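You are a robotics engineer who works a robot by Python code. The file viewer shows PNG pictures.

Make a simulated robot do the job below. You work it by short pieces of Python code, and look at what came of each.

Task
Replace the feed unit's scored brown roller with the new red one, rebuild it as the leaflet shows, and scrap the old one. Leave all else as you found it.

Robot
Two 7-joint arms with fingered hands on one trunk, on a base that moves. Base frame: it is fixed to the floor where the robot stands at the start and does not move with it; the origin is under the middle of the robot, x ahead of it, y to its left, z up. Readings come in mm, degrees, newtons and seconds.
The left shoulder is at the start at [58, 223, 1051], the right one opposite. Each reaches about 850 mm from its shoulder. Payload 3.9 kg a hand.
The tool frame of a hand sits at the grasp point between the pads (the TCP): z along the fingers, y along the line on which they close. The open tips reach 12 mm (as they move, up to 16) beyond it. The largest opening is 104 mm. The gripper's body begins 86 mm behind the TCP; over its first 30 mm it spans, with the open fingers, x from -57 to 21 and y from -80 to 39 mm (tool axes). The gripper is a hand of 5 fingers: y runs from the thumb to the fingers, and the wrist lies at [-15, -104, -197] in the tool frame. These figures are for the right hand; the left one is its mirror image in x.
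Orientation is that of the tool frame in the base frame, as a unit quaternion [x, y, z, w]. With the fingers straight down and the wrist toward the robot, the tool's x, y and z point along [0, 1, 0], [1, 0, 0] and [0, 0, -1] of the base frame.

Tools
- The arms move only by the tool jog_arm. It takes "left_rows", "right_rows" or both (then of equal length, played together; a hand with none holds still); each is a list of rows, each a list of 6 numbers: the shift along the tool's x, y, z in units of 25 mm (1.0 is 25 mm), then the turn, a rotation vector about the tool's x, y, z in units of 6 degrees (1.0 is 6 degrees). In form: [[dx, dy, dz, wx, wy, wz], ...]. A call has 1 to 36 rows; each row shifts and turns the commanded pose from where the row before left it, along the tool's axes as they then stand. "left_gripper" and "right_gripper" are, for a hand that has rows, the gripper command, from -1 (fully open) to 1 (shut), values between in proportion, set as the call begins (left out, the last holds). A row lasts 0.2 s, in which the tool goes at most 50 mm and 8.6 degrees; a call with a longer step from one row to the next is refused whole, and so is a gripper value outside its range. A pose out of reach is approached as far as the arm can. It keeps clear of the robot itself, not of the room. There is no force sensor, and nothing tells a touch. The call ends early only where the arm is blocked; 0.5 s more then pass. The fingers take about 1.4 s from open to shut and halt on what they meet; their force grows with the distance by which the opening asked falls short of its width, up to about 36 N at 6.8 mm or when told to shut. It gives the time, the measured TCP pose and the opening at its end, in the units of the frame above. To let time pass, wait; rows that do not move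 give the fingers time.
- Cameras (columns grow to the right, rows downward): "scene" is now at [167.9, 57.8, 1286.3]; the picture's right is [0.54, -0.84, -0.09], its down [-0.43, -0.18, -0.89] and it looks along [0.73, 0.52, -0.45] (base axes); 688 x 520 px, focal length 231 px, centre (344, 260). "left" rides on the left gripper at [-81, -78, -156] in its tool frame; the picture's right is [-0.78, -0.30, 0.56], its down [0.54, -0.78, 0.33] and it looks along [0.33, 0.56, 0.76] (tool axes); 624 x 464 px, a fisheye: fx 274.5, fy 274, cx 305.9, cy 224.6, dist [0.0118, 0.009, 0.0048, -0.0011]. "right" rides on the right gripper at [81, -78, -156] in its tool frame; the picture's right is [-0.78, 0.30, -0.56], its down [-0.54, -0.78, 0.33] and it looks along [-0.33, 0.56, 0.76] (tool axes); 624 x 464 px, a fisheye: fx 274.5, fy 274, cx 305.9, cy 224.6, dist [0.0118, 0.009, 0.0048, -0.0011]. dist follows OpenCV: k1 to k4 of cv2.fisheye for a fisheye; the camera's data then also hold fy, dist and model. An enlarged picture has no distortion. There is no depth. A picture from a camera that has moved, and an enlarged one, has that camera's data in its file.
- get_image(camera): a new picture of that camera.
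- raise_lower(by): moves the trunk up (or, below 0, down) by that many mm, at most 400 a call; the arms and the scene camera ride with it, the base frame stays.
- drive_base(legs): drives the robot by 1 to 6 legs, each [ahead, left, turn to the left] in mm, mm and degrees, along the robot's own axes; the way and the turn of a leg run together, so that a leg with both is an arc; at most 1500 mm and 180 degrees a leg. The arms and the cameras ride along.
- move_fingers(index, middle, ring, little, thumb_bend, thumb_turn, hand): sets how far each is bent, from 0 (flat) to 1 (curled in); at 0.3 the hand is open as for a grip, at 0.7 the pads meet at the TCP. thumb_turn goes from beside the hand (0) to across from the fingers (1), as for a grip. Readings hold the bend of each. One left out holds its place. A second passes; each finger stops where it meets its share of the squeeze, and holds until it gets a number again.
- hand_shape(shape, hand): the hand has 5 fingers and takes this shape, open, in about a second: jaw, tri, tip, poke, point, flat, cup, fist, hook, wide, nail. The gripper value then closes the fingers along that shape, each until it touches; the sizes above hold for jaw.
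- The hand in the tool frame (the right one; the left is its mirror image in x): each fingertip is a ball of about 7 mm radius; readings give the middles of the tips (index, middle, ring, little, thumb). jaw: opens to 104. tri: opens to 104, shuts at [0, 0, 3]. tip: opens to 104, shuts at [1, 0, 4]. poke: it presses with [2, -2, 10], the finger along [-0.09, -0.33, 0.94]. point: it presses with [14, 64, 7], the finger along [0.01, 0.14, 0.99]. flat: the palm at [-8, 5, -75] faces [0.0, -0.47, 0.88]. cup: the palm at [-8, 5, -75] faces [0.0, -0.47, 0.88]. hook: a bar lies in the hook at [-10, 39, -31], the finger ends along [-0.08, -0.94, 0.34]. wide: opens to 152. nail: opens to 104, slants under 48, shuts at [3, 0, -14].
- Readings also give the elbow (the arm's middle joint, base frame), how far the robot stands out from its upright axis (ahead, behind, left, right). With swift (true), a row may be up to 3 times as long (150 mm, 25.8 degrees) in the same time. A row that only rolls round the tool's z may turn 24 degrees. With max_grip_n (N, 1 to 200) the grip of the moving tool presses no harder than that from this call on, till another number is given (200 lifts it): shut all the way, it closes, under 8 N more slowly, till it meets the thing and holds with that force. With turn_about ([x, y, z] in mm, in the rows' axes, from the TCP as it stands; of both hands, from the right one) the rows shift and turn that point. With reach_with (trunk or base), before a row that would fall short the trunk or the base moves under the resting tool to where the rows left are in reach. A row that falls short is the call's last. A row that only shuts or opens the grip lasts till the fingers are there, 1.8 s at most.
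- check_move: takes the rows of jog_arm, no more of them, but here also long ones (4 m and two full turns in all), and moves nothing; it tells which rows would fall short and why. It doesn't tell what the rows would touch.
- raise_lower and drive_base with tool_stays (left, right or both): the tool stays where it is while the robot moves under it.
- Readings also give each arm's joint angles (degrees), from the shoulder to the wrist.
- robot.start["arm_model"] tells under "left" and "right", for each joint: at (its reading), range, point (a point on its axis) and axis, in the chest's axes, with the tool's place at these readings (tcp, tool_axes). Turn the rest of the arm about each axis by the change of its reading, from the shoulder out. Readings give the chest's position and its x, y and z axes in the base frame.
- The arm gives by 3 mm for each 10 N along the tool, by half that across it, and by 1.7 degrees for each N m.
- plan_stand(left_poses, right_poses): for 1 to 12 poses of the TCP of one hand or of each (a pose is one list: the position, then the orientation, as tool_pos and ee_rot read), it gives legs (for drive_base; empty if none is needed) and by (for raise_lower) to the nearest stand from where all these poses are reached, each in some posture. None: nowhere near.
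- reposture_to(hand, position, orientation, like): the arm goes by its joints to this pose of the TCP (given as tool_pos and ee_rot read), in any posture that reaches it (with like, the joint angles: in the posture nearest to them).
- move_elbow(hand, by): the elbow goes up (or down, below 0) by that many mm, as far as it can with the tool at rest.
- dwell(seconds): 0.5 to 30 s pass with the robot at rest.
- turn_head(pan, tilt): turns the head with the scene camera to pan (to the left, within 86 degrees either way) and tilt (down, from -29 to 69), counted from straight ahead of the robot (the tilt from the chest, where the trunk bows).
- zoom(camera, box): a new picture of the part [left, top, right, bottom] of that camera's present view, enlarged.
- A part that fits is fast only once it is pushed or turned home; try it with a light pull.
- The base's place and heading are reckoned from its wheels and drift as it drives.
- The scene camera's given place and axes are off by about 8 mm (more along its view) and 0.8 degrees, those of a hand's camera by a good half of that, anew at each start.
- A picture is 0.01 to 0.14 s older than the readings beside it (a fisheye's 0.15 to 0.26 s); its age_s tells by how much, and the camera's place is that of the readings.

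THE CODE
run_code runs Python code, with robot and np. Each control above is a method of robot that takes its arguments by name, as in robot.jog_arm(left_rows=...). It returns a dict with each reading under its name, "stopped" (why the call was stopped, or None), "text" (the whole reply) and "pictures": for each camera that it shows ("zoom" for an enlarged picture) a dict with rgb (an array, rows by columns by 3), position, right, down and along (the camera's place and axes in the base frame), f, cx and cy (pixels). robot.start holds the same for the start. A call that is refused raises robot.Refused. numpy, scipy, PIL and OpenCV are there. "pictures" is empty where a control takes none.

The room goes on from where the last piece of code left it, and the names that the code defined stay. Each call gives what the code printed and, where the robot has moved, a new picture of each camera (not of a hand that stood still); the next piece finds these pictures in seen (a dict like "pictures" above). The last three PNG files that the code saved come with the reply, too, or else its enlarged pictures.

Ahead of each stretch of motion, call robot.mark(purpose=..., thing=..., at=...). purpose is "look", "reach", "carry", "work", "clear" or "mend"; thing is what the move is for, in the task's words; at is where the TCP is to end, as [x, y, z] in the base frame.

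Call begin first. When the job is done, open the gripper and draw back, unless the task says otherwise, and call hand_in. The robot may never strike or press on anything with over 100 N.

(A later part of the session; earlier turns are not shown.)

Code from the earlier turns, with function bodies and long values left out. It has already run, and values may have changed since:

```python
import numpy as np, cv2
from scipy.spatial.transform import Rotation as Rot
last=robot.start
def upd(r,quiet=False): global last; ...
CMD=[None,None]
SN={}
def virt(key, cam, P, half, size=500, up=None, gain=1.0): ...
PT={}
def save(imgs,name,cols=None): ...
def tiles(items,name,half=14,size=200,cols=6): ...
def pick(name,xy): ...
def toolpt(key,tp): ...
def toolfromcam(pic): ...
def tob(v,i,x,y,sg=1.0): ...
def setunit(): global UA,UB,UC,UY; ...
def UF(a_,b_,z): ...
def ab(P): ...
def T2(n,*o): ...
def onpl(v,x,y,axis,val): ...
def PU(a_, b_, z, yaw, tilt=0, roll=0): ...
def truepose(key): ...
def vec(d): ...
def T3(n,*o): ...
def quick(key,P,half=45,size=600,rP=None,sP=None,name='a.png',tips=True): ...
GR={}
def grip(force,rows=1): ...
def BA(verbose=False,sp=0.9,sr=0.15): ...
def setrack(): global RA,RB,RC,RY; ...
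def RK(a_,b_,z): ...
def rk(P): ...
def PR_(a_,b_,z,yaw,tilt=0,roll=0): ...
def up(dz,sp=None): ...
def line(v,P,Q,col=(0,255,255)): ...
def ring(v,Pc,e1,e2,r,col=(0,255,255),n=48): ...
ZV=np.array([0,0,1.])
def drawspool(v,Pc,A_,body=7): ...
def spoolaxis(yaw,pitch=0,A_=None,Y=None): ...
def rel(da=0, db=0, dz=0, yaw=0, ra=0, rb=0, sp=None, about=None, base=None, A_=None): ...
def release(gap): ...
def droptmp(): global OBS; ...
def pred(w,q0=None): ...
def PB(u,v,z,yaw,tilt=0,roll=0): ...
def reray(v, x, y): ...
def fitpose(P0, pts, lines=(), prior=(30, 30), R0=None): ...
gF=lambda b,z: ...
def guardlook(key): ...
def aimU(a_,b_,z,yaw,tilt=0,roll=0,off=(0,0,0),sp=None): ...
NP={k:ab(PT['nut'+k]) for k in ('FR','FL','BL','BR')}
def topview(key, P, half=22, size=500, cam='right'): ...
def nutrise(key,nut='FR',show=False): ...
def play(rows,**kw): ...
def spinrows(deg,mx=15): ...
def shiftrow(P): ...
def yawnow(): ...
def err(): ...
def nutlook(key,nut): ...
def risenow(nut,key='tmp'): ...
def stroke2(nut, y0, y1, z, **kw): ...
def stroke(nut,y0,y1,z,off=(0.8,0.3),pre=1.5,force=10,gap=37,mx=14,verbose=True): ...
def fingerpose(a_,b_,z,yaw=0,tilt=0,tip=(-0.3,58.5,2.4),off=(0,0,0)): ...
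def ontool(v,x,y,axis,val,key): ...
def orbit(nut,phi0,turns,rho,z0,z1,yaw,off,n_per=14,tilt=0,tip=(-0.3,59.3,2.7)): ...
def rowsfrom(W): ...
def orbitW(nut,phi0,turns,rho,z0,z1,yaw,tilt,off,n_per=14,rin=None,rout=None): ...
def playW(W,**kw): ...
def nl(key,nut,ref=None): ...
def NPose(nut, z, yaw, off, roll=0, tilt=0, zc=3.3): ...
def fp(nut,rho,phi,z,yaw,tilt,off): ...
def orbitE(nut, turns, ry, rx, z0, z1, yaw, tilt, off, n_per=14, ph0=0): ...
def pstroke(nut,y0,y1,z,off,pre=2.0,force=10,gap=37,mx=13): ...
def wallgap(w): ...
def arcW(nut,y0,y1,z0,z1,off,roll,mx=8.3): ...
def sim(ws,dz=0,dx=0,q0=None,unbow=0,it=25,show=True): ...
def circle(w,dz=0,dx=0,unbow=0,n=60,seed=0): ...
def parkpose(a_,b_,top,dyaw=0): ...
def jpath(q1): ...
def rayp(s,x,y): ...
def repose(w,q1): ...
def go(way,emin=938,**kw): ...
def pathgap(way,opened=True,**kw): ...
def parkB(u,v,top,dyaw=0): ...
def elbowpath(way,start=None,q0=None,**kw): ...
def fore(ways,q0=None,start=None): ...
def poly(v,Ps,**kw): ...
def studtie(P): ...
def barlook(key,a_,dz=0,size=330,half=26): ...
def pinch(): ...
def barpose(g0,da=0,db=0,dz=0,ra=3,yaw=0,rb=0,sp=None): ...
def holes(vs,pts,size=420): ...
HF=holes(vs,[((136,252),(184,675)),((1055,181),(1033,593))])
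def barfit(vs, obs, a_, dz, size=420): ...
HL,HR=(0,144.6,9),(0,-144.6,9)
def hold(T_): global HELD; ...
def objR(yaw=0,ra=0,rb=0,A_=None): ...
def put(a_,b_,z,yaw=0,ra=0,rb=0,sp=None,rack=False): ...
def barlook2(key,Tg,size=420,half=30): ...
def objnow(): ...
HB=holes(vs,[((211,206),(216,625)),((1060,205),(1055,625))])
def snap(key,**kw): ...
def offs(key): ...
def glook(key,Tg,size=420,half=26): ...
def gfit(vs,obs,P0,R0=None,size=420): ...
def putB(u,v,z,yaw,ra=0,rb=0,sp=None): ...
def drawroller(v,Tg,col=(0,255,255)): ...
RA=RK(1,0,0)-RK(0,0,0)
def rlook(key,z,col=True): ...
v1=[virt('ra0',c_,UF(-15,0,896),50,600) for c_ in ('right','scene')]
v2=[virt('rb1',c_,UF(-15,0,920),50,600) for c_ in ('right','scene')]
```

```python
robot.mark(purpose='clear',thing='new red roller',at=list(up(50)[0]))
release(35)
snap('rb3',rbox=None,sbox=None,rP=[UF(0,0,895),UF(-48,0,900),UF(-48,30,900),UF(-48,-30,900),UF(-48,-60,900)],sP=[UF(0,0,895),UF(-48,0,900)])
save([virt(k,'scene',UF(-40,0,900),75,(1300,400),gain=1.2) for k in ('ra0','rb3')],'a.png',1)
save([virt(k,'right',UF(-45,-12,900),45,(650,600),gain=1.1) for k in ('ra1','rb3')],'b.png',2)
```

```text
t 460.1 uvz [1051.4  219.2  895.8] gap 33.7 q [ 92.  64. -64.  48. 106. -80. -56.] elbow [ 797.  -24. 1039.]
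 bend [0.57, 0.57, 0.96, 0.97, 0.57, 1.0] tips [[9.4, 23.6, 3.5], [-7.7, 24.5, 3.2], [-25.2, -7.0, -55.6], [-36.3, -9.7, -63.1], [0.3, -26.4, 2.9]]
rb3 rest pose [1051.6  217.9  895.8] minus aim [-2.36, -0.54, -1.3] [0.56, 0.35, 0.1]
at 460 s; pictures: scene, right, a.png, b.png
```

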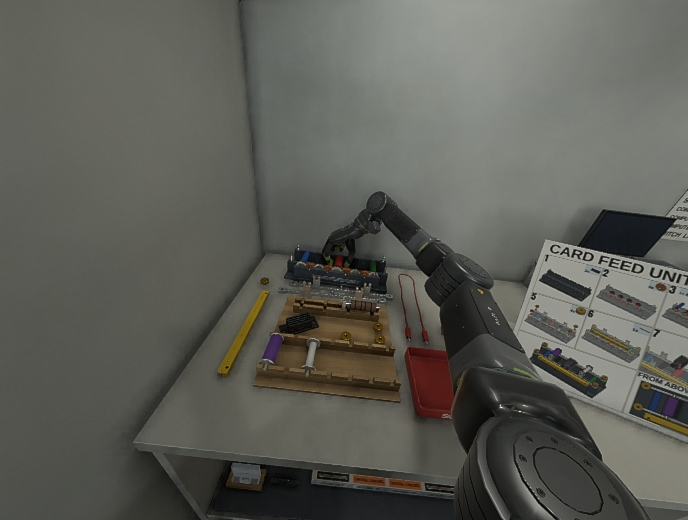

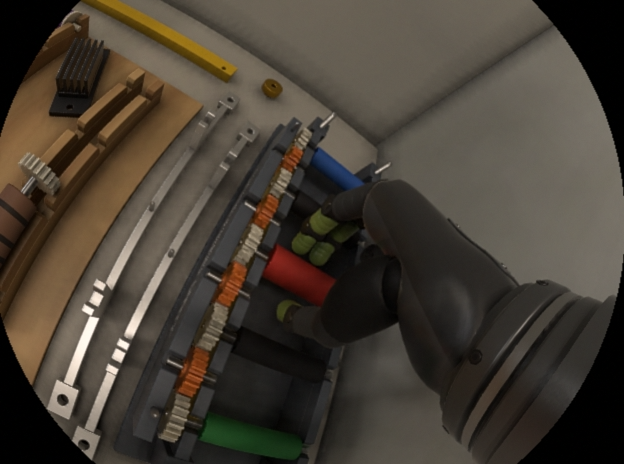

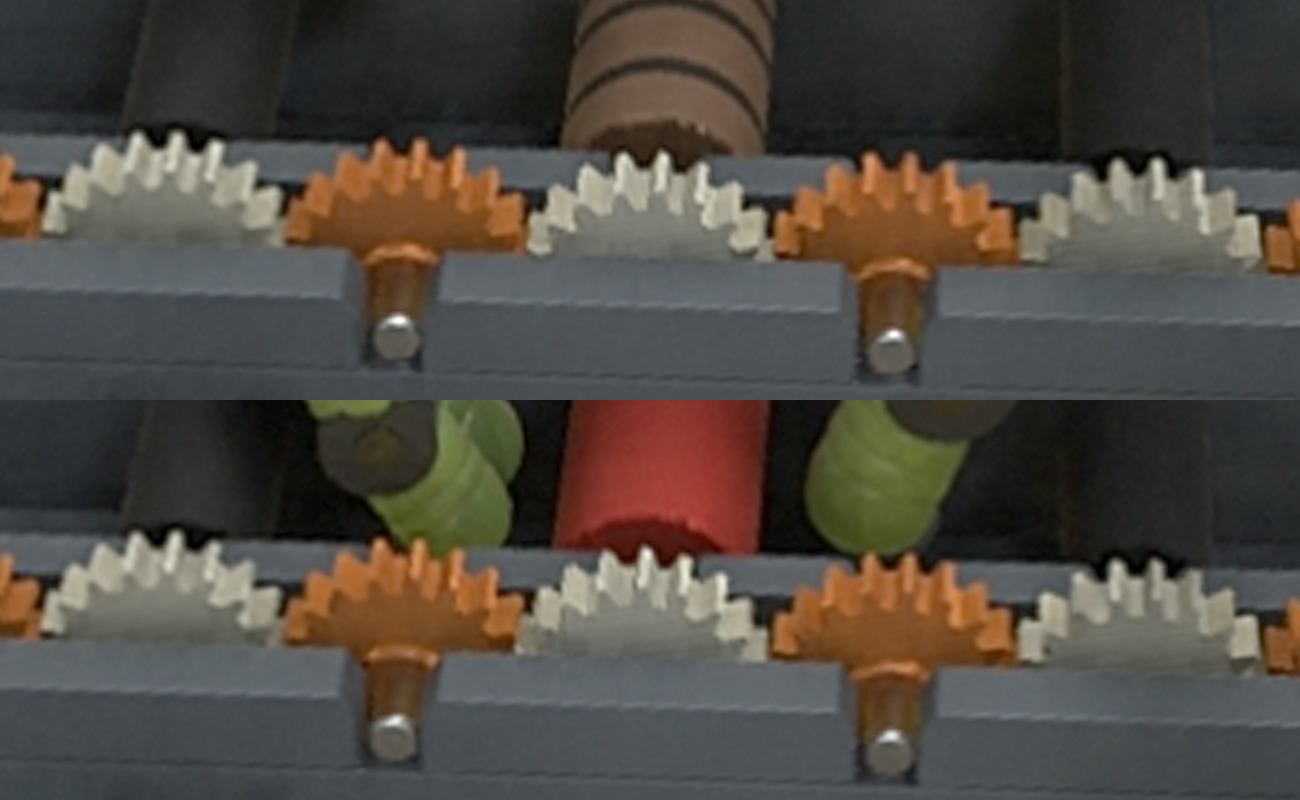

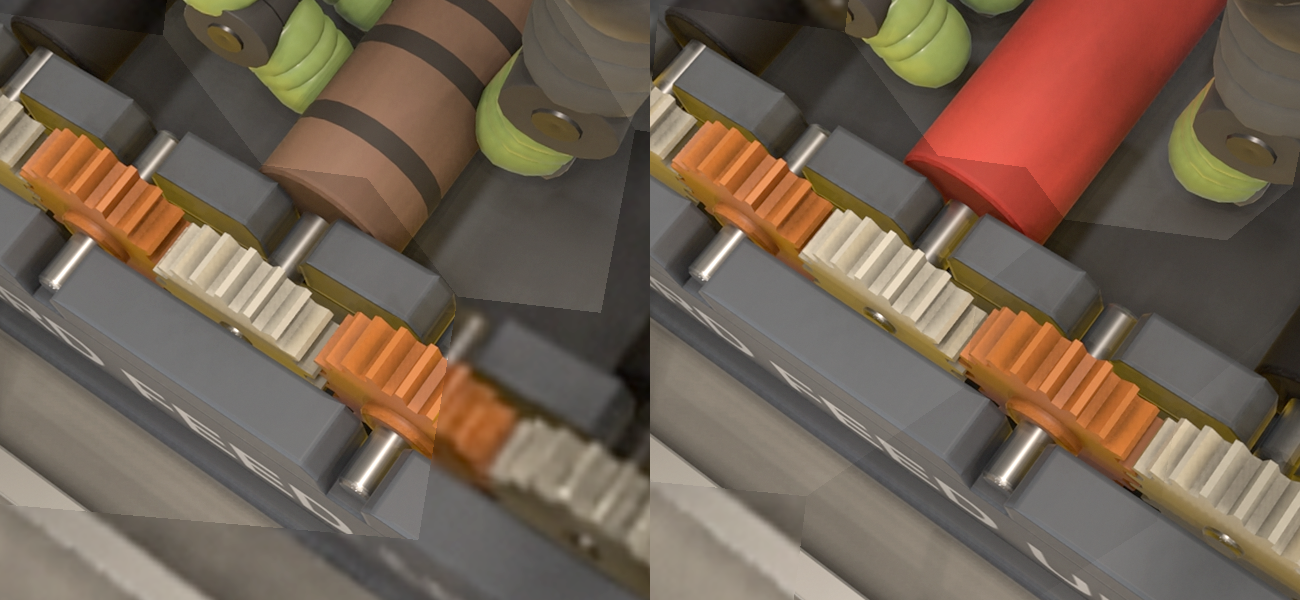

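```python
print('t',last['t'],ab(CMD[0]),last['right_finger_gap'])
BF=(HF[0]+HF[1])/2;YF=3.35;print(BF)
OFF=np.array([-2.0,-0.8,-1.6])
hov=aimU(BF[0],BF[1]+2.5,884,YF,off=OFF)
robot.mark(purpose='reach',thing='front bar',at=list(aimU(BF[0],BF[1]+2.5,862.3,YF)[0]))
go([up(22,8),up(48),aimU(-70,2,950,45),aimU(-116,3,915,6,off=OFF),hov+(12,)],hold=2,rstep=8)
Pc=UF(BF[0],BF[1],860)
TBF=(UF(BF[0],BF[1],850.8),objR(YF))
EL,ER=[TBF[0]+TBF[1]@np.array(p) for p in (HL,HR)]
snap('fa0',rbox=None,sbox=None,rP=[Pc,EL,ER,PT['sFL'],PT['sBL'],PT['wL'],PT['rBL'],PT['tF']],sP=[Pc,EL,ER])
def drawbar(v,Tg,col=(0,255,255)):
    o,Ro=Tg;f=lambda *p:o+Ro@np.array(p)
    for x in (-3,3):line(v,f(x,-136,10),f(x,136,10),col)
    line(v,f(0,0,10),f(0,0,22),col)
    for s in (-1,1):ring(v,f(0,s*144.6,9),Ro[:,0],Ro[:,1],3.7,col)
vs=[virt('fa0',c_,Pc+ZV*8,42,600) for c_ in ('right','scene')]
for v in vs:drawbar(v,TBF)
save(vs,'a.png')
tiles([(n,'fa0','right') for n in ('wL','wR','sFL','sBL','tF','rBL')],'b.png',cols=7,size=200,half=10)
```

```text
t 460.1 [ -0.8   1.4 897.1] 33.7
[-118.8    0.5  859.6]
elbow low [ 797.  -20. 1041.] leaflet 131.0 end q [ 92.  75. -75. 109.  54. -92.  79.] ikerr 0.0
t 464.4 uvz [936.5 225.9 884.9] gap 33.8 q [ 93.  76. -76. 110.  54. -91.  79.] elbow [ 777.  -87. 1042.]
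 bend [0.57, 0.57, 0.95, 0.96, 0.57, 1.0] tips [[9.4, 23.6, 3.5], [-7.7, 24.5, 3.2], [-25.2, -7.0, -55.6], [-36.4, -8.1, -60.7], [0.3, -26.4, 2.9]]
 err uvz [-1.7, -0.41, -0.7] rot(u,v,z) [0.13, -0.19, 0.32]
fa0 rest pose [935.6 226.6 885.2] minus aim [-2.56, 0.24, -0.4] [0.25, -0.03, 0.09]
at 464 s; pictures: scene, right, a.png, b.png
```

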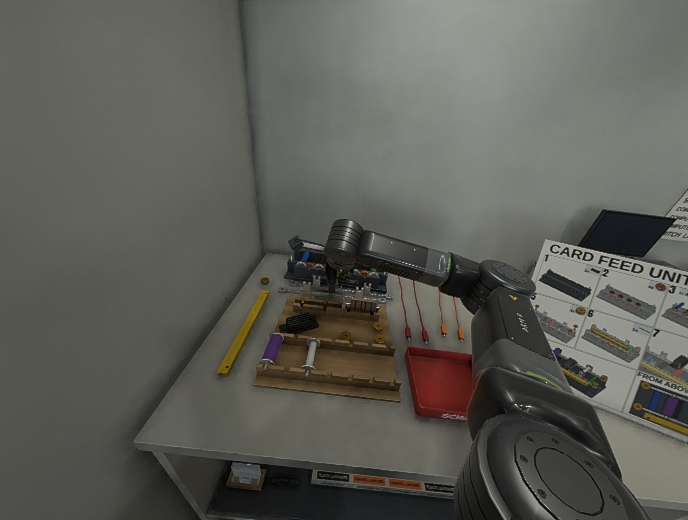

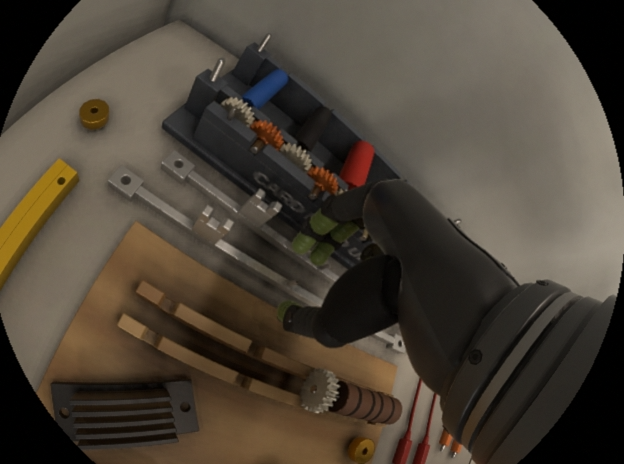

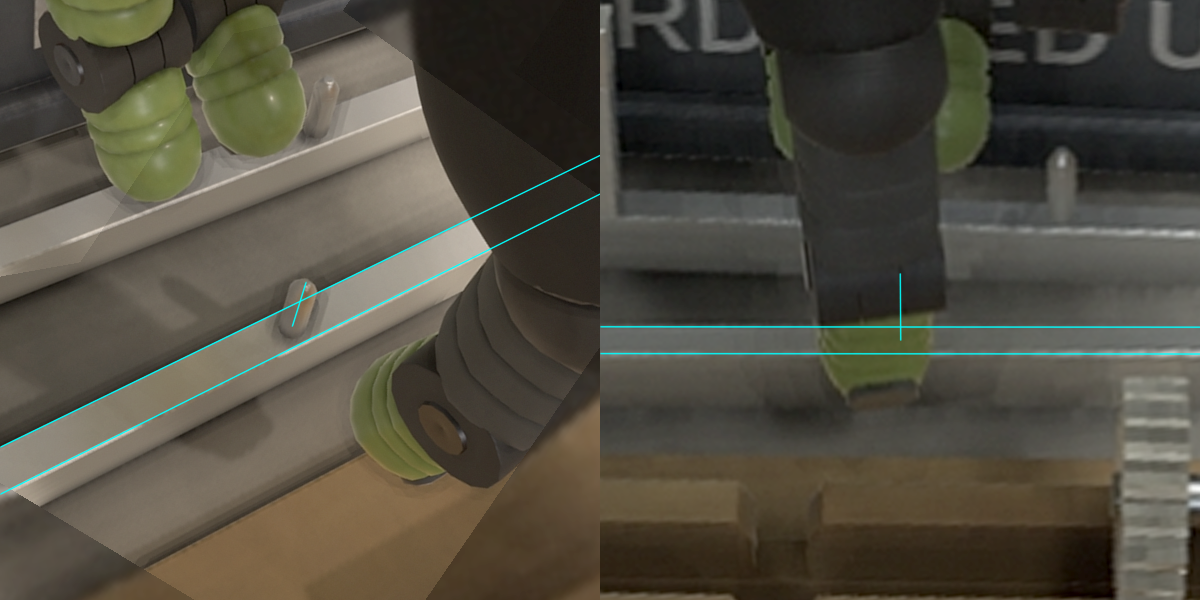

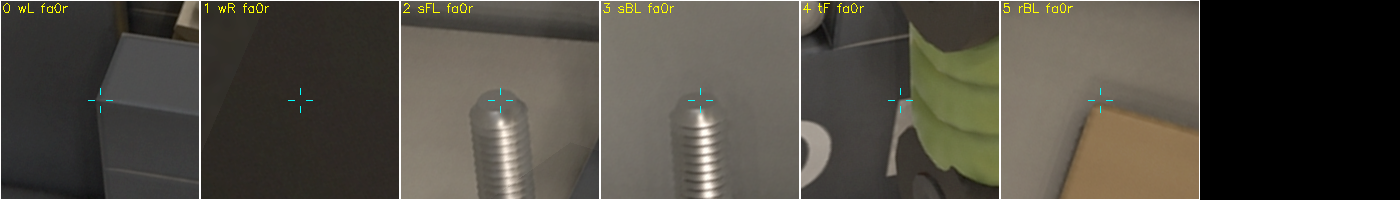

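```python
pick('b.png',[(95,100),(499,100),(698,101),(900,101),(1093,107)]);BA();d,_=offs('fa0')
OFF=np.array([d[0],d[1],d[2]-0.4])
go([aimU(BF[0]+0.8,BF[1]+1.8,879,YF,off=OFF,sp=2.5),aimU(BF[0]+0.8,BF[1]+1.8,862.8,YF,off=OFF,sp=6)],gap=14,hold=1)
snap('fa1',rbox=None,sbox=None,rP=[Pc],sP=[Pc])
vs=[virt('fa1',c_,Pc+ZV*8,36,500) for c_ in ('right','scene')]
for v in vs:drawbar(v,TBF)
save(vs,'a.png')
for k in (0,1,4):print((TBF[1].T@(toolpt('fa1',SN['fa1']['tips'][k])-TBF[0])).round(1))
```

```text
cost 101.5 right [2.03, 2.41, -3.57, 0.34, -0.27, 0.02] scene [-3.22, -0.95, -6.78, 0.05, -0.42, 0.73] worst [('wL', 'm1', 'r', 0.9), ('wL', 'p2', 's', 0.55), ('tF', 'm1', 'r', 0.54)]
unit centre [1054.6  217.1    0. ] yaw -2.71
fa0 true [-118.7    3.7  884.7] true-aim [-1.94, -0.05, -0.89] rot [0.22, -0.12, 0.1]
elbow low [ 776.  -88. 1038.] leaflet 999.0 end q [ 90.  76. -77. 109.  52. -89.  81.] ikerr 0.0
t 466.3 uvz [936.1 224.7 864.6] gap 14.2 q [ 90.  76. -77. 110.  52. -88.  81.] elbow [ 774.  -89. 1042.]
 bend [0.65, 0.65, 0.95, 0.96, 0.65, 1.0] tips [[8.2, 14.1, 4.0], [-9.3, 13.4, 3.1], [-25.9, -7.4, -55.6], [-36.4, -8.1, -60.7], [0.0, -13.9, 2.7]]
 err uvz [-2.71, -0.21, 0.51] rot(u,v,z) [0.13, -0.19, 0.32]
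fa1 rest pose [936.3 224.2 862.7] minus aim [-2.51, -0.75, -1.36] [0.19, -0.07, 0.2]
[14.3  9.3  8. ]
[13.7 -8.2  8.8]
[-13.6   1.    9.2]
at 466 s; pictures: scene, right, a.png
```

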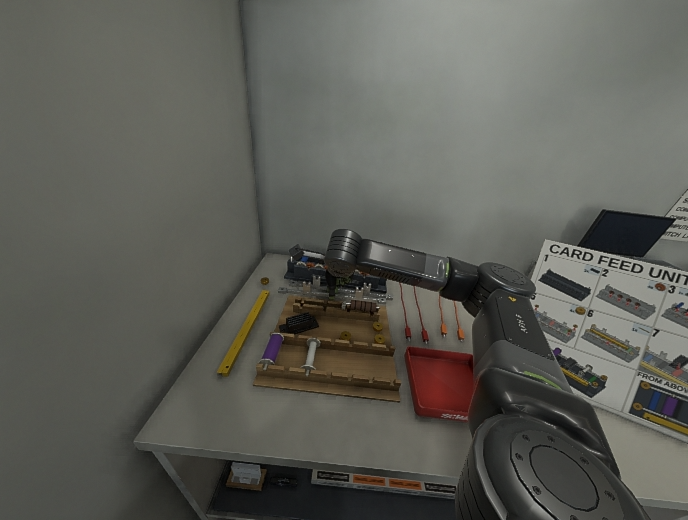

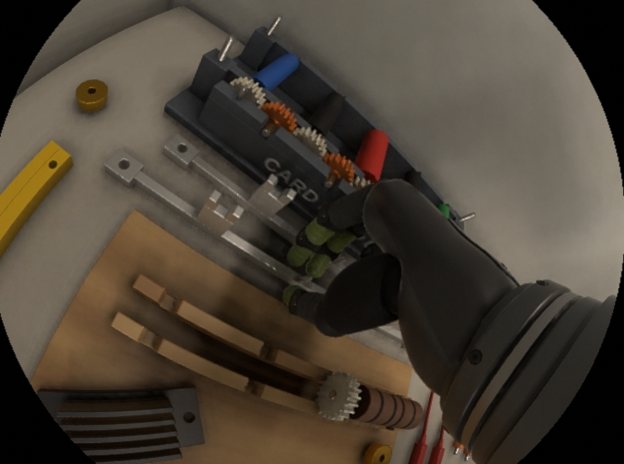

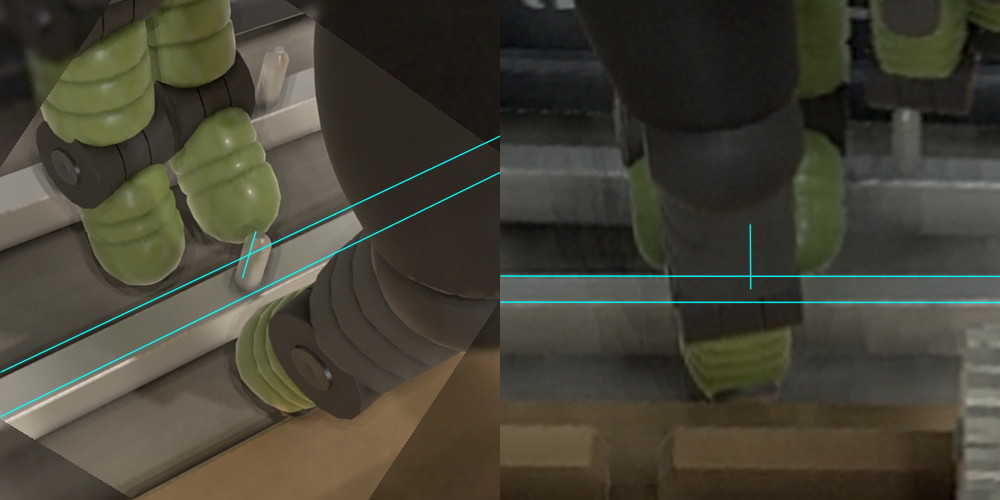

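```python
grip(9);print(err());GR['barF2']=(CMD[0].copy(),CMD[1].copy())
hold(TBF)
robot.mark(purpose='carry',thing='front bar',at=list(put(-38,0,909)[0]))
go([up(16,4)],hold=2)
def barlook2(key,Tg,size=420,half=26,extra=()):
    E=[Tg[0]+Tg[1]@np.array(p) for p in ((0,144.6,6),(0,0,12),(0,-144.6,6))]
    snap(key,rbox=None,sbox=None,rP=E+list(extra),sP=E)
    vs=[virt(key,c_,P,half,size,gain=1.15) for c_ in ('right','scene') for P in E];save(vs,'a.png',3);return vs
vs=barlook2('fa2',objnow())
```

```text
t 467.5 uvz [937.1 226.  862. ] gap 5.3 q [ 90.  76. -77. 110.  52. -88.  81.] elbow [ 774.  -89. 1042.]
 bend [0.7, 0.7, 0.97, 0.98, 0.68, 1.0] tips [[8.4, 8.1, 2.6], [-9.5, 7.4, 3.6], [-25.1, -7.0, -57.6], [-36.3, -8.2, -64.4], [0.8, -9.0, 1.4]]
[-1.7  1.  -2.1]
elbow low [ 777.  -87. 1038.] leaflet 999.0 end q [ 92.  75. -76. 109.  54. -91.  80.] ikerr 0.0
t 468.9 uvz [937.8 223.6 878.7] gap 4.8 q [ 91.  76. -76. 110.  54. -90.  80.] elbow [ 775.  -88. 1038.]
 bend [0.7, 0.7, 1.0, 1.0, 0.68, 1.0] tips [[8.6, 8.4, 3.9], [-9.5, 7.4, 3.6], [-24.5, -3.6, -65.7], [-37.4, -5.0, -71.3], [-0.1, -9.8, 2.1]]
 err uvz [-1.01, -1.34, -1.39] rot(u,v,z) [0.16, -0.03, 0.32]
fa2 rest pose [938.1 224.8 878.4] minus aim [-0.7, -0.1, -1.7] [0.2, -0.04, 0.2]
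at 469 s; pictures: scene, right, a.png
```

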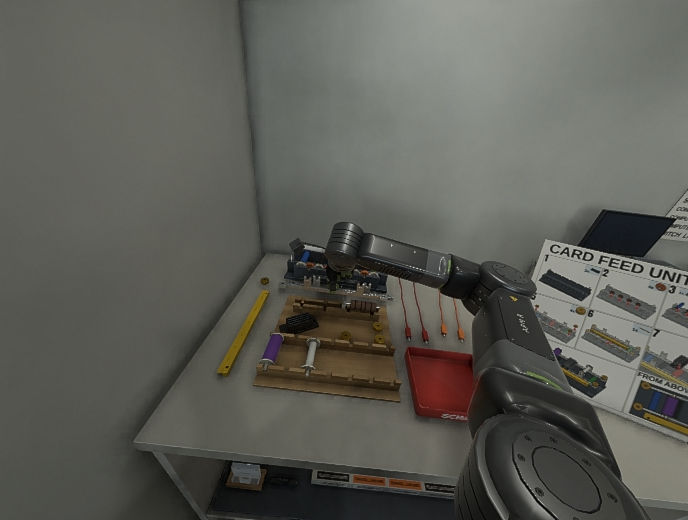

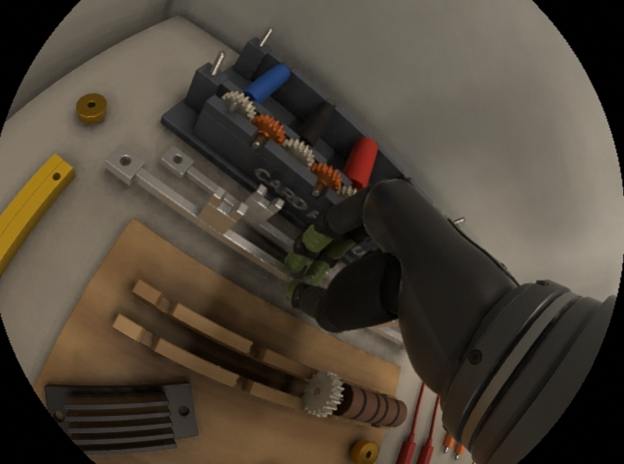

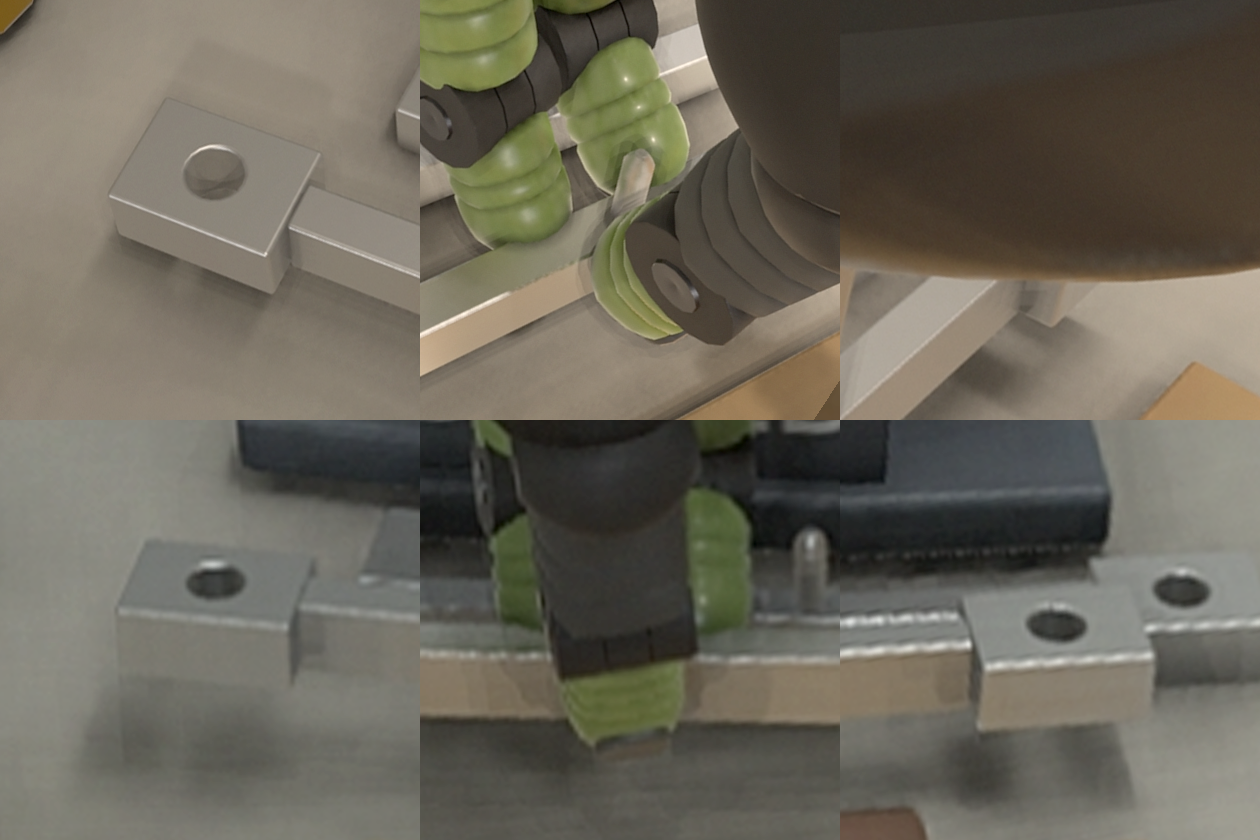

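```python
def bfit(vs,obs,T0,lines=(),size=420):
    T=fitpose(T0[0],[(vs[i],x%size,y%size,p) for i,x,y,p in obs],[(vs[i],x%size,y%size,p,q) for i,x,y,p,q in lines],R0=T0[1])
    e=Rot.from_matrix(objR().T@T[1]).as_euler('xyz',degrees=True);print('origin',ab(T[0]),'ra,rb,yaw',e.round(2),'hole bottoms',ab(T[0]+T[1]@np.array([0,144.6,0])),ab(T[0]+T[1]@np.array([0,-144.6,0])));return T
T_=bfit(vs,[(0,214,171,HL),(0,109,195,(-8,154.6,9)),(0,267,254,(-8,134.6,9)),(0,166,98,(8,154.6,9)),(0,320,153,(8,134.6,9)),(0,274,294,(-8,134.6,0)),(3,215,580,HL),(3,118,609,(-8,154.6,9)),(3,294,627,(-8,134.6,9)),(3,146,541,(8,154.6,9)),(3,316,559,(8,134.6,9)),(5,1056,624,HR),(5,976,661,(-8,-134.6,9)),(5,1152,653,(-8,-154.6,9)),(5,979,731,(-8,-134.6,0)),(2,1053,326,(-8,-134.6,0)),(1,640,155,(0,0,22))],objnow())
hold(T_)
```

```text
shift [0.85, -0.44, -0.05] rot(a,b,z) [1.07, 3.49, -0.3] sd [0.18, 0.1, 0.16, 0.09, 0.79, 0.09] maxres 1.37
origin [-117.9    0.1  866.7] ra,rb,yaw [1.1 3.5 3.1] hole bottoms [-125.5  144.4  869.4] [-110.3 -144.3  864.1]
at 469 s; pictures: none, as the robot has not moved
```

```python
go([put(-117,0,905,2.5,0.5,2),put(-100,0,930,1.5,0,1),put(-50,0,938,0,0,0),put(-38,0,934,0,0,0,sp=10),put(-38,0,928.5,0,0,0,sp=4)],step=22,rstep=3,hold=2)
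vs=barlook2('fa3',(UF(-38,0,922),objR()),half=22,extra=[PT['sBL'],PT['wL'],PT['wR'],PT['tF']])
tiles([(n,'fa3','right') for n in ('wL','wR','sFL','sBL','sFR','tF')]+[(n,'fa3','scene') for n in ('sFL','sFR','sBL','sBR','wL','wR')],'b.png',cols=6,size=200,half=10)
```

```text
elbow low [ 778.  -85. 1041.] leaflet 999.0 end q [ 98.  70. -73.  92.  51. -92.  67.] ikerr 0.0
t 471.4 uvz [1015.4  221.6  941.3] gap 4.8 q [ 98.  70. -73.  93.  52. -92.  67.] elbow [ 784.  -56. 1055.]
 bend [0.7, 0.7, 1.0, 1.0, 0.68, 1.0] tips [[8.6, 8.4, 3.9], [-9.5, 7.4, 3.6], [-24.5, -3.6, -65.7], [-37.4, -5.0, -71.3], [-0.1, -9.8, 2.1]]
 err uvz [-2.48, 0.32, -0.59] rot(u,v,z) [0.13, 0.02, 0.31]
fa3 rest pose [1015.5  221.2  941.1] minus aim [-2.44, -0.05, -0.74] [0.28, 0.14, 0.13]
at 471 s; pictures: scene, right, a.png, b.png
```

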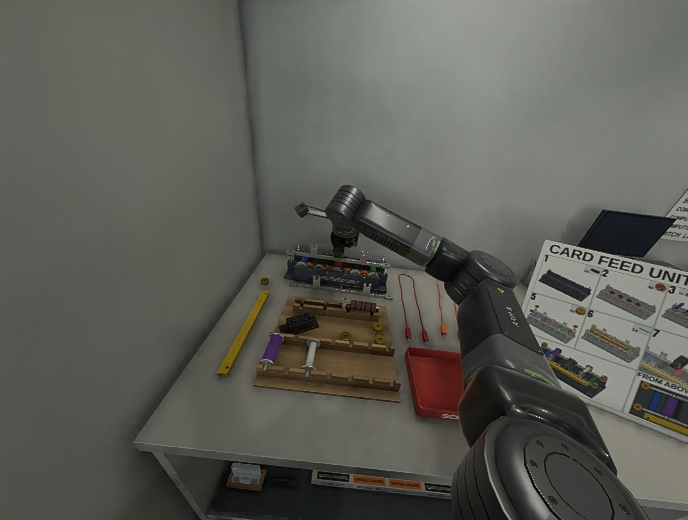

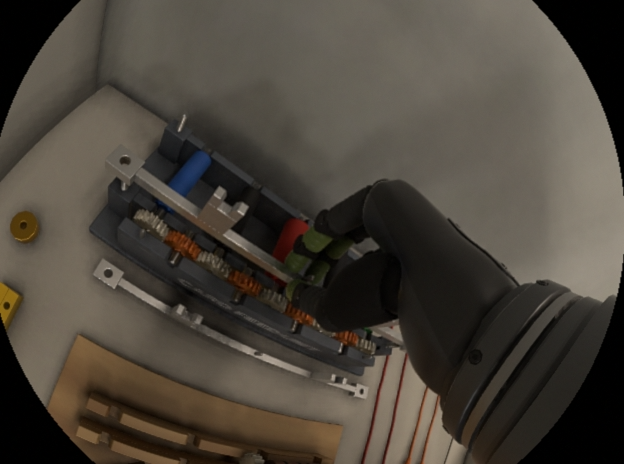

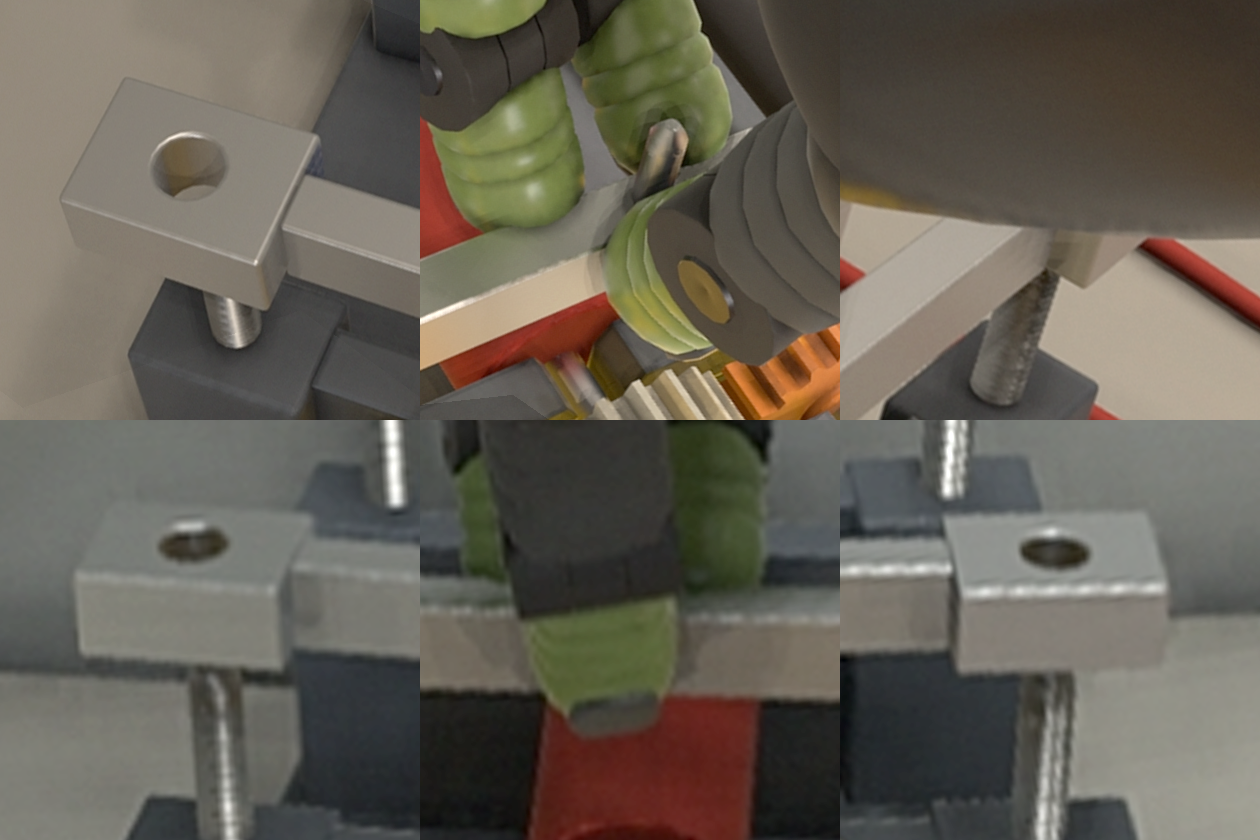

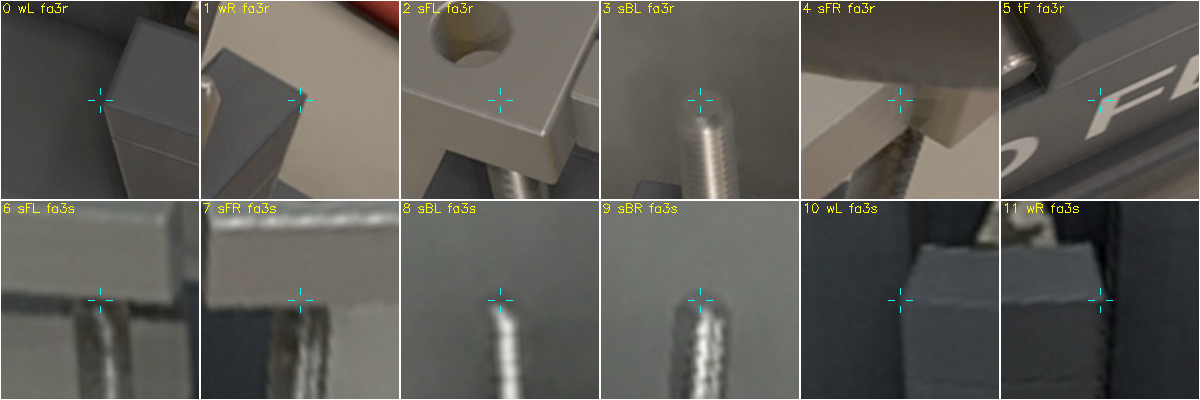

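```python
pick('b.png',[(104,103),(306,98),(703,104),(1103,97),(501,302),(700,301),(902,302),(1103,300)]);BA();d,_=offs('fa3')
T_=bfit(vs,[(0,189,166,HL),(0,61,203,(-8,155.3,9)),(0,260,263,(-8,133.9,9)),(0,126,77,(8,155.3,9)),(0,319,137,(8,133.9,9)),(0,268,310,(-8,133.9,0)),(1,670,127,(0,0,22)),(2,1084,288,(-8,-133.9,0)),
 (3,194,543,HL),(3,76,573,(-8,155.3,9)),(3,277,588,(-8,133.9,9)),(3,283,671,(-8,133.9,0)),(3,81,654,(-8,155.3,0)),(5,1055,549,HR),(5,957,594,(-8,-133.9,9)),(5,1168,592,(-8,-155.3,9)),(5,956,672,(-8,-133.9,0))],objnow())
print(ab(PT['sFL']),ab(PT['sFR']))
def drawblk(v,Tg):
    o,Ro=Tg;f=lambda *p:o+Ro@np.array(p)
    for s in(-1,1):
        ring(v,f(0,s*144.6,9),Ro[:,0],Ro[:,1],3.7)
        for z in (0,9):poly(v,[f(-8,s*133.9,z),f(-8,s*155.3,z),f(8,s*155.3,z),f(8,s*133.9,z),f(-8,s*133.9,z)])
def drawstuds(v,a_):
    for s in(-1,1):
        for z in (902.6,912,922.7):ring(v,UF(a_,s*144.55,z),UA,UB,3,(255,0,255))
v2=[virt('fa3',c_,UF(-38,b_,920),22,420,gain=1.15) for c_ in ('right','scene') for b_ in (144.6,-144.6)]
for v in v2:drawblk(v,T_);drawstuds(v,-37.9)
save(v2,'a.png',2)
```

```text
cost 103.2 right [2.04, 2.39, -3.59, 0.34, -0.26, 0.02] scene [-3.22, -0.96, -6.84, 0.05, -0.42, 0.73] worst [('wL', 'm1', 'r', 0.92), ('tF', 'm1', 'r', 0.57), ('wL', 'p2', 's', 0.54)]
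unit centre [1054.6  217.1    0. ] yaw -2.71
fa3 true [-39.2   2.6 941.2] true-aim [-2.33, 0.14, -0.71] rot [0.36, 0.15, 0.15]
shift [-1.76, 0.58, 1.32] rot(a,b,z) [0.12, -0.92, -0.08] sd [0.18, 0.09, 0.16, 0.07, 0.88, 0.08] maxres 0.59
origin [-39.7   0.6 929.8] ra,rb,yaw [ 0.1 -0.9 -0.1] hole bottoms [-39.5 145.2 930.1] [ -39.9 -144.   929.5]
[-37.9 144.5 923.5] [ -37.8 -144.5  923.5]
at 471 s; pictures: a.png
```

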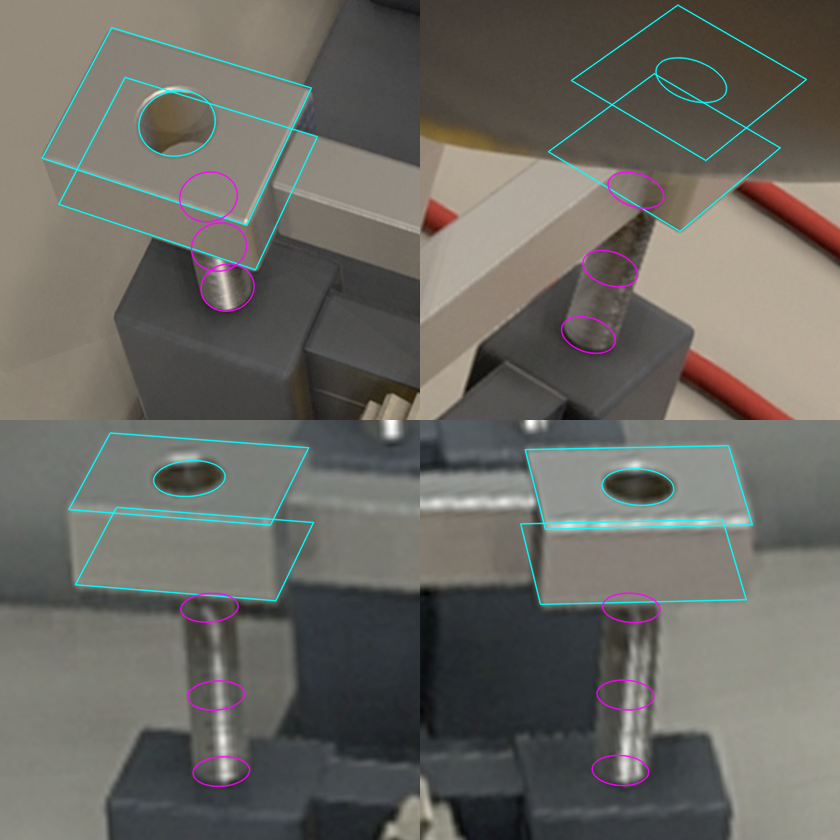

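```python
hold(T_)
go([put(-37.8,0,927,0,sp=2),put(-37.8,0,919.5,0,sp=2.5)],step=2.5,hold=2)
vs=barlook2('fa4',(UF(-38,0,916),objR()),half=22)
```

```text
elbow low [ 788.  -55. 1050.] leaflet 999.0 end q [ 97.  70. -74.  91.  51. -91.  67.] ikerr 0.0
t 472.9 uvz [1017.5  219.   930.2] gap 4.8 q [ 97.  70. -73.  92.  52. -91.  67.] elbow [ 787.  -59. 1050.]
 bend [0.7, 0.7, 1.0, 1.0, 0.68, 1.0] tips [[8.6, 8.4, 3.9], [-9.5, 7.4, 3.6], [-24.5, -3.6, -65.7], [-37.4, -5.0, -71.3], [-0.1, -9.8, 2.1]]
 err uvz [-2.5, -1.6, -1.32] rot(u,v,z) [0.29, 0.24, 0.13]
fa4 rest pose [1018.7  219.6  930.3] minus aim [-1.32, -1.02, -1.27] [0.38, 0.23, -0.08]
at 473 s; pictures: scene, right, a.png
```

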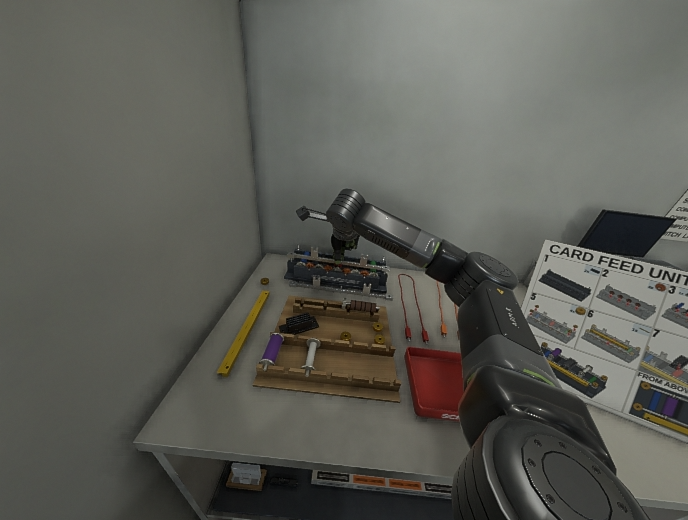

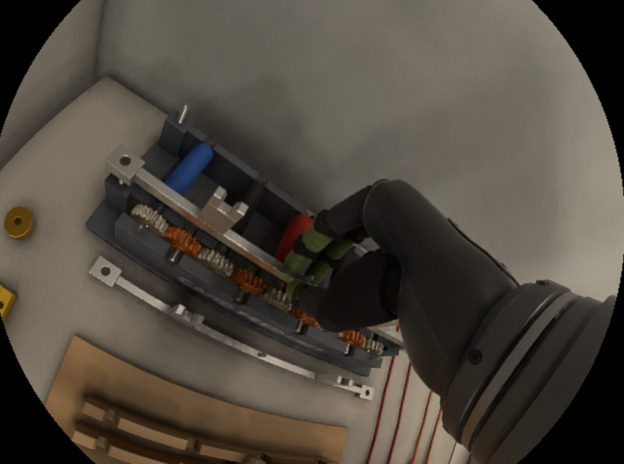

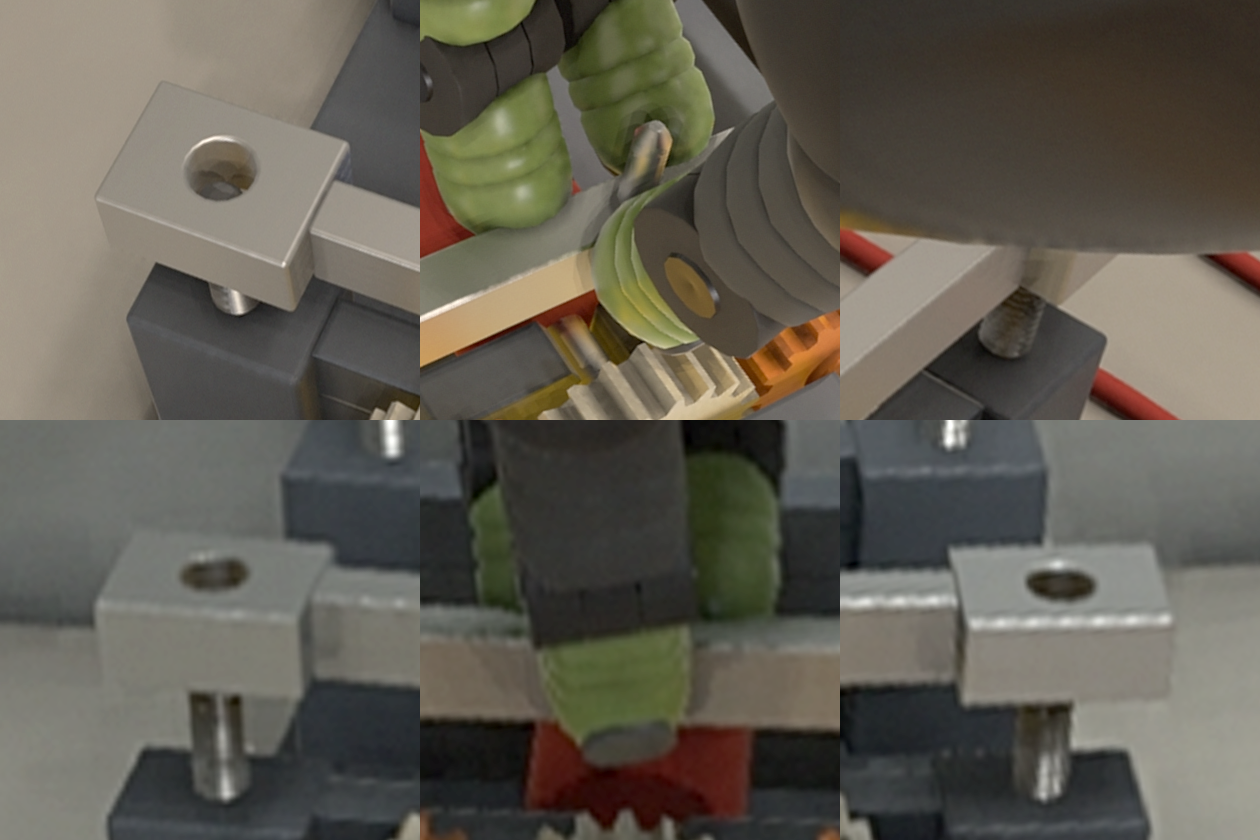

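```python
go([put(-37.8,0.2,910,0,sp=3)],step=3,quiet=True);print(err())
robot.mark(purpose='clear',thing='front bar',at=list(up(45)[0]))
release(16)
vs=barlook2('fa5',(UF(-38,0,906),objR()),half=22)
```

```text
[-2.5 -0.5 -1.8]
t 475.7 uvz [1017.7  220.1  920.3] gap 17.1 q [ 96.  71. -74.  92.  52. -90.  68.] elbow [ 786.  -58. 1046.]
 bend [0.64, 0.65, 0.97, 0.97, 0.63, 1.0] tips [[9.5, 15.5, 3.6], [-9.6, 13.9, 4.2], [-26.0, -5.6, -57.8], [-35.2, -8.1, -63.6], [-0.1, -15.1, 2.9]]
fa5 rest pose [1019.8  219.6  920.7] minus aim [-0.21, -1.15, -1.34] [0.39, 0.13, 0.01]
at 476 s; pictures: scene, right, a.png
```

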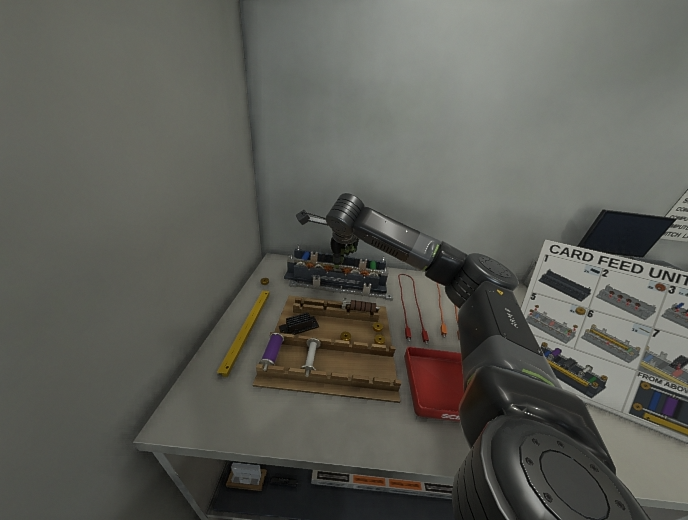

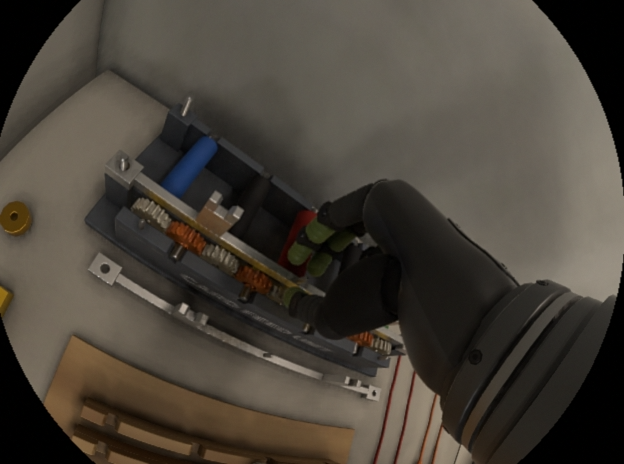

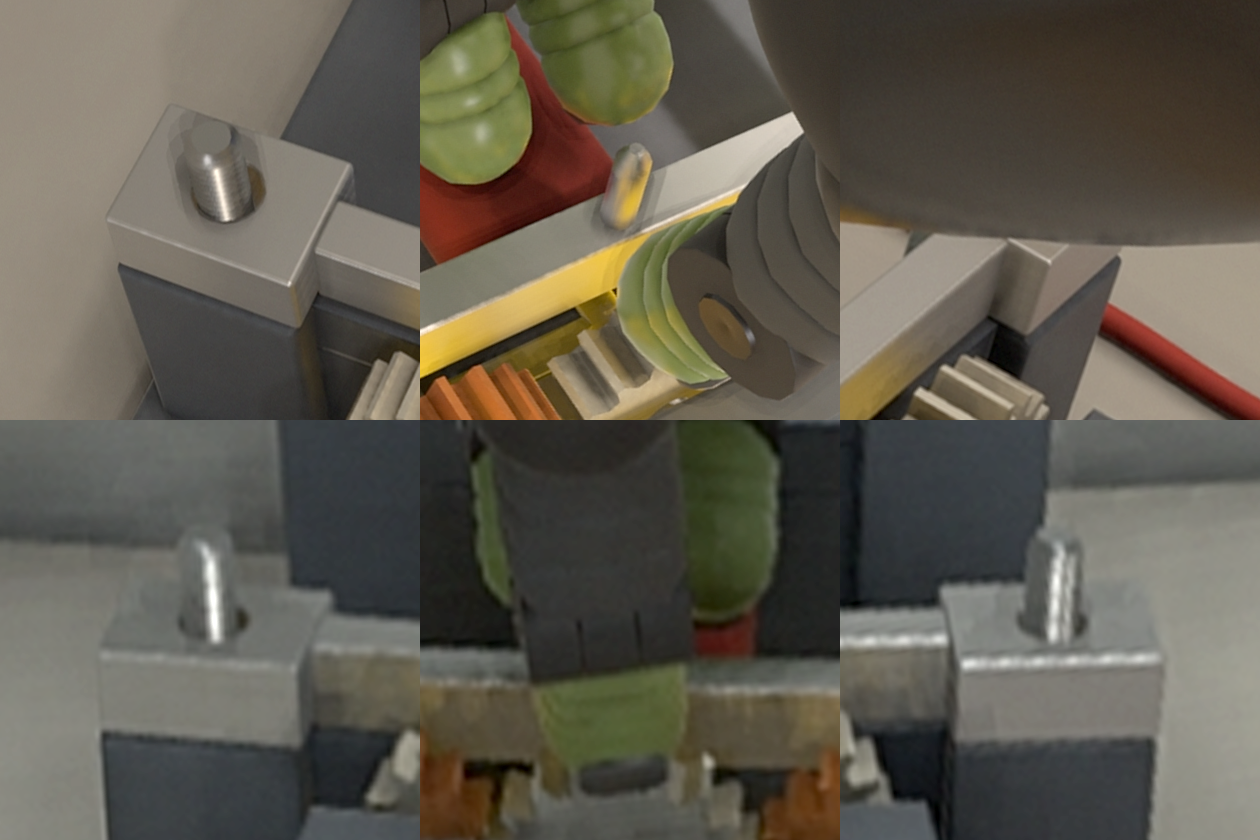

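```python
BB=(HB[0]+HB[1])/2;print(BB)
NP['pB']=np.array([BB[0],BB[1],873.]);OFF=np.array([-1.8,0,-2.0])
robot.mark(purpose='reach',thing='back bar',at=list(NPose('pB',872.5,91,OFF,-27)[0]))
go([up(18,7),up(42),NPose('pB',960,91,OFF,-27)],rstep=8)
r=upd(robot.hand_shape(shape='tip',hand='right'))
go([NPose('pB',925,91,OFF,-27)+(9,),NPose('pB',888,91,OFF,-27)+(14,)],gap=17,hold=2)
Pc=UF(BB[0],BB[1],868);TBB=(UF(BB[0],BB[1],850.8),objR(1.0))
snap('ba0',rbox=None,sbox=None,rP=[Pc,PT['sFL'],PT['sFR'],PT['wL'],PT['wR'],PT['rBL'],PT['rBR']],sP=[Pc])
vs=[virt('ba0',c_,Pc+ZV*4,32,600) for c_ in ('right','scene')]
for v in vs:drawbar(v,TBB)
save(vs,'a.png')
tiles([(n,'ba0','right') for n in ('wL','wR','sFL','sFR','tF','rBL','rBR')],'b.png',cols=7,size=200,half=10)
```

```text
[-87.8 -21.3 860.1]
elbow low [ 788.  -55. 1049.] leaflet 134.0 end q [ 98.  88. -72. 102.  89. -62. -34.] ikerr 0.0
t 480.0 uvz [963.5 198.5 961.7] gap 17.1 q [ 93.  89. -66. 103.  89. -62. -34.] elbow [ 738. -151. 1056.]
 bend [0.64, 0.65, 0.95, 0.96, 0.63, 1.0] tips [[9.5, 15.5, 3.6], [-9.0, 14.9, 3.5], [-25.5, -6.4, -55.5], [-37.2, -7.5, -61.1], [-0.1, -15.1, 2.9]]
 err uvz [-2.67, -1.4, 0.06] rot(u,v,z) [0.25, 0.26, 0.31]
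elbow low [ 733. -163. 1052.] leaflet 138.0 end q [ 86.  91. -73. 105.  85. -49. -32.] ikerr 0.0
t 483.9 uvz [964.7 199.8 888.2] gap 18.8 q [ 85.  92. -72. 105.  86. -49. -33.] elbow [ 731. -163. 1053.]
 bend [0.64, 0.93, 0.95, 0.96, 0.63, 1.0] tips [[1.4, 14.1, 3.2], [-7.3, -3.9, -46.4], [-25.5, -6.4, -55.5], [-35.7, -8.4, -62.3], [0.5, -15.0, 1.8]]
 err uvz [-1.51, -0.14, -1.44] rot(u,v,z) [0.15, 0.17, 0.17]
ba0 rest pose [963.3 199.9 887.6] minus aim [-2.88, -0.02, -2.02] [0.28, 0.1, 0.03]
at 484 s; pictures: scene, right, a.png, b.png
```

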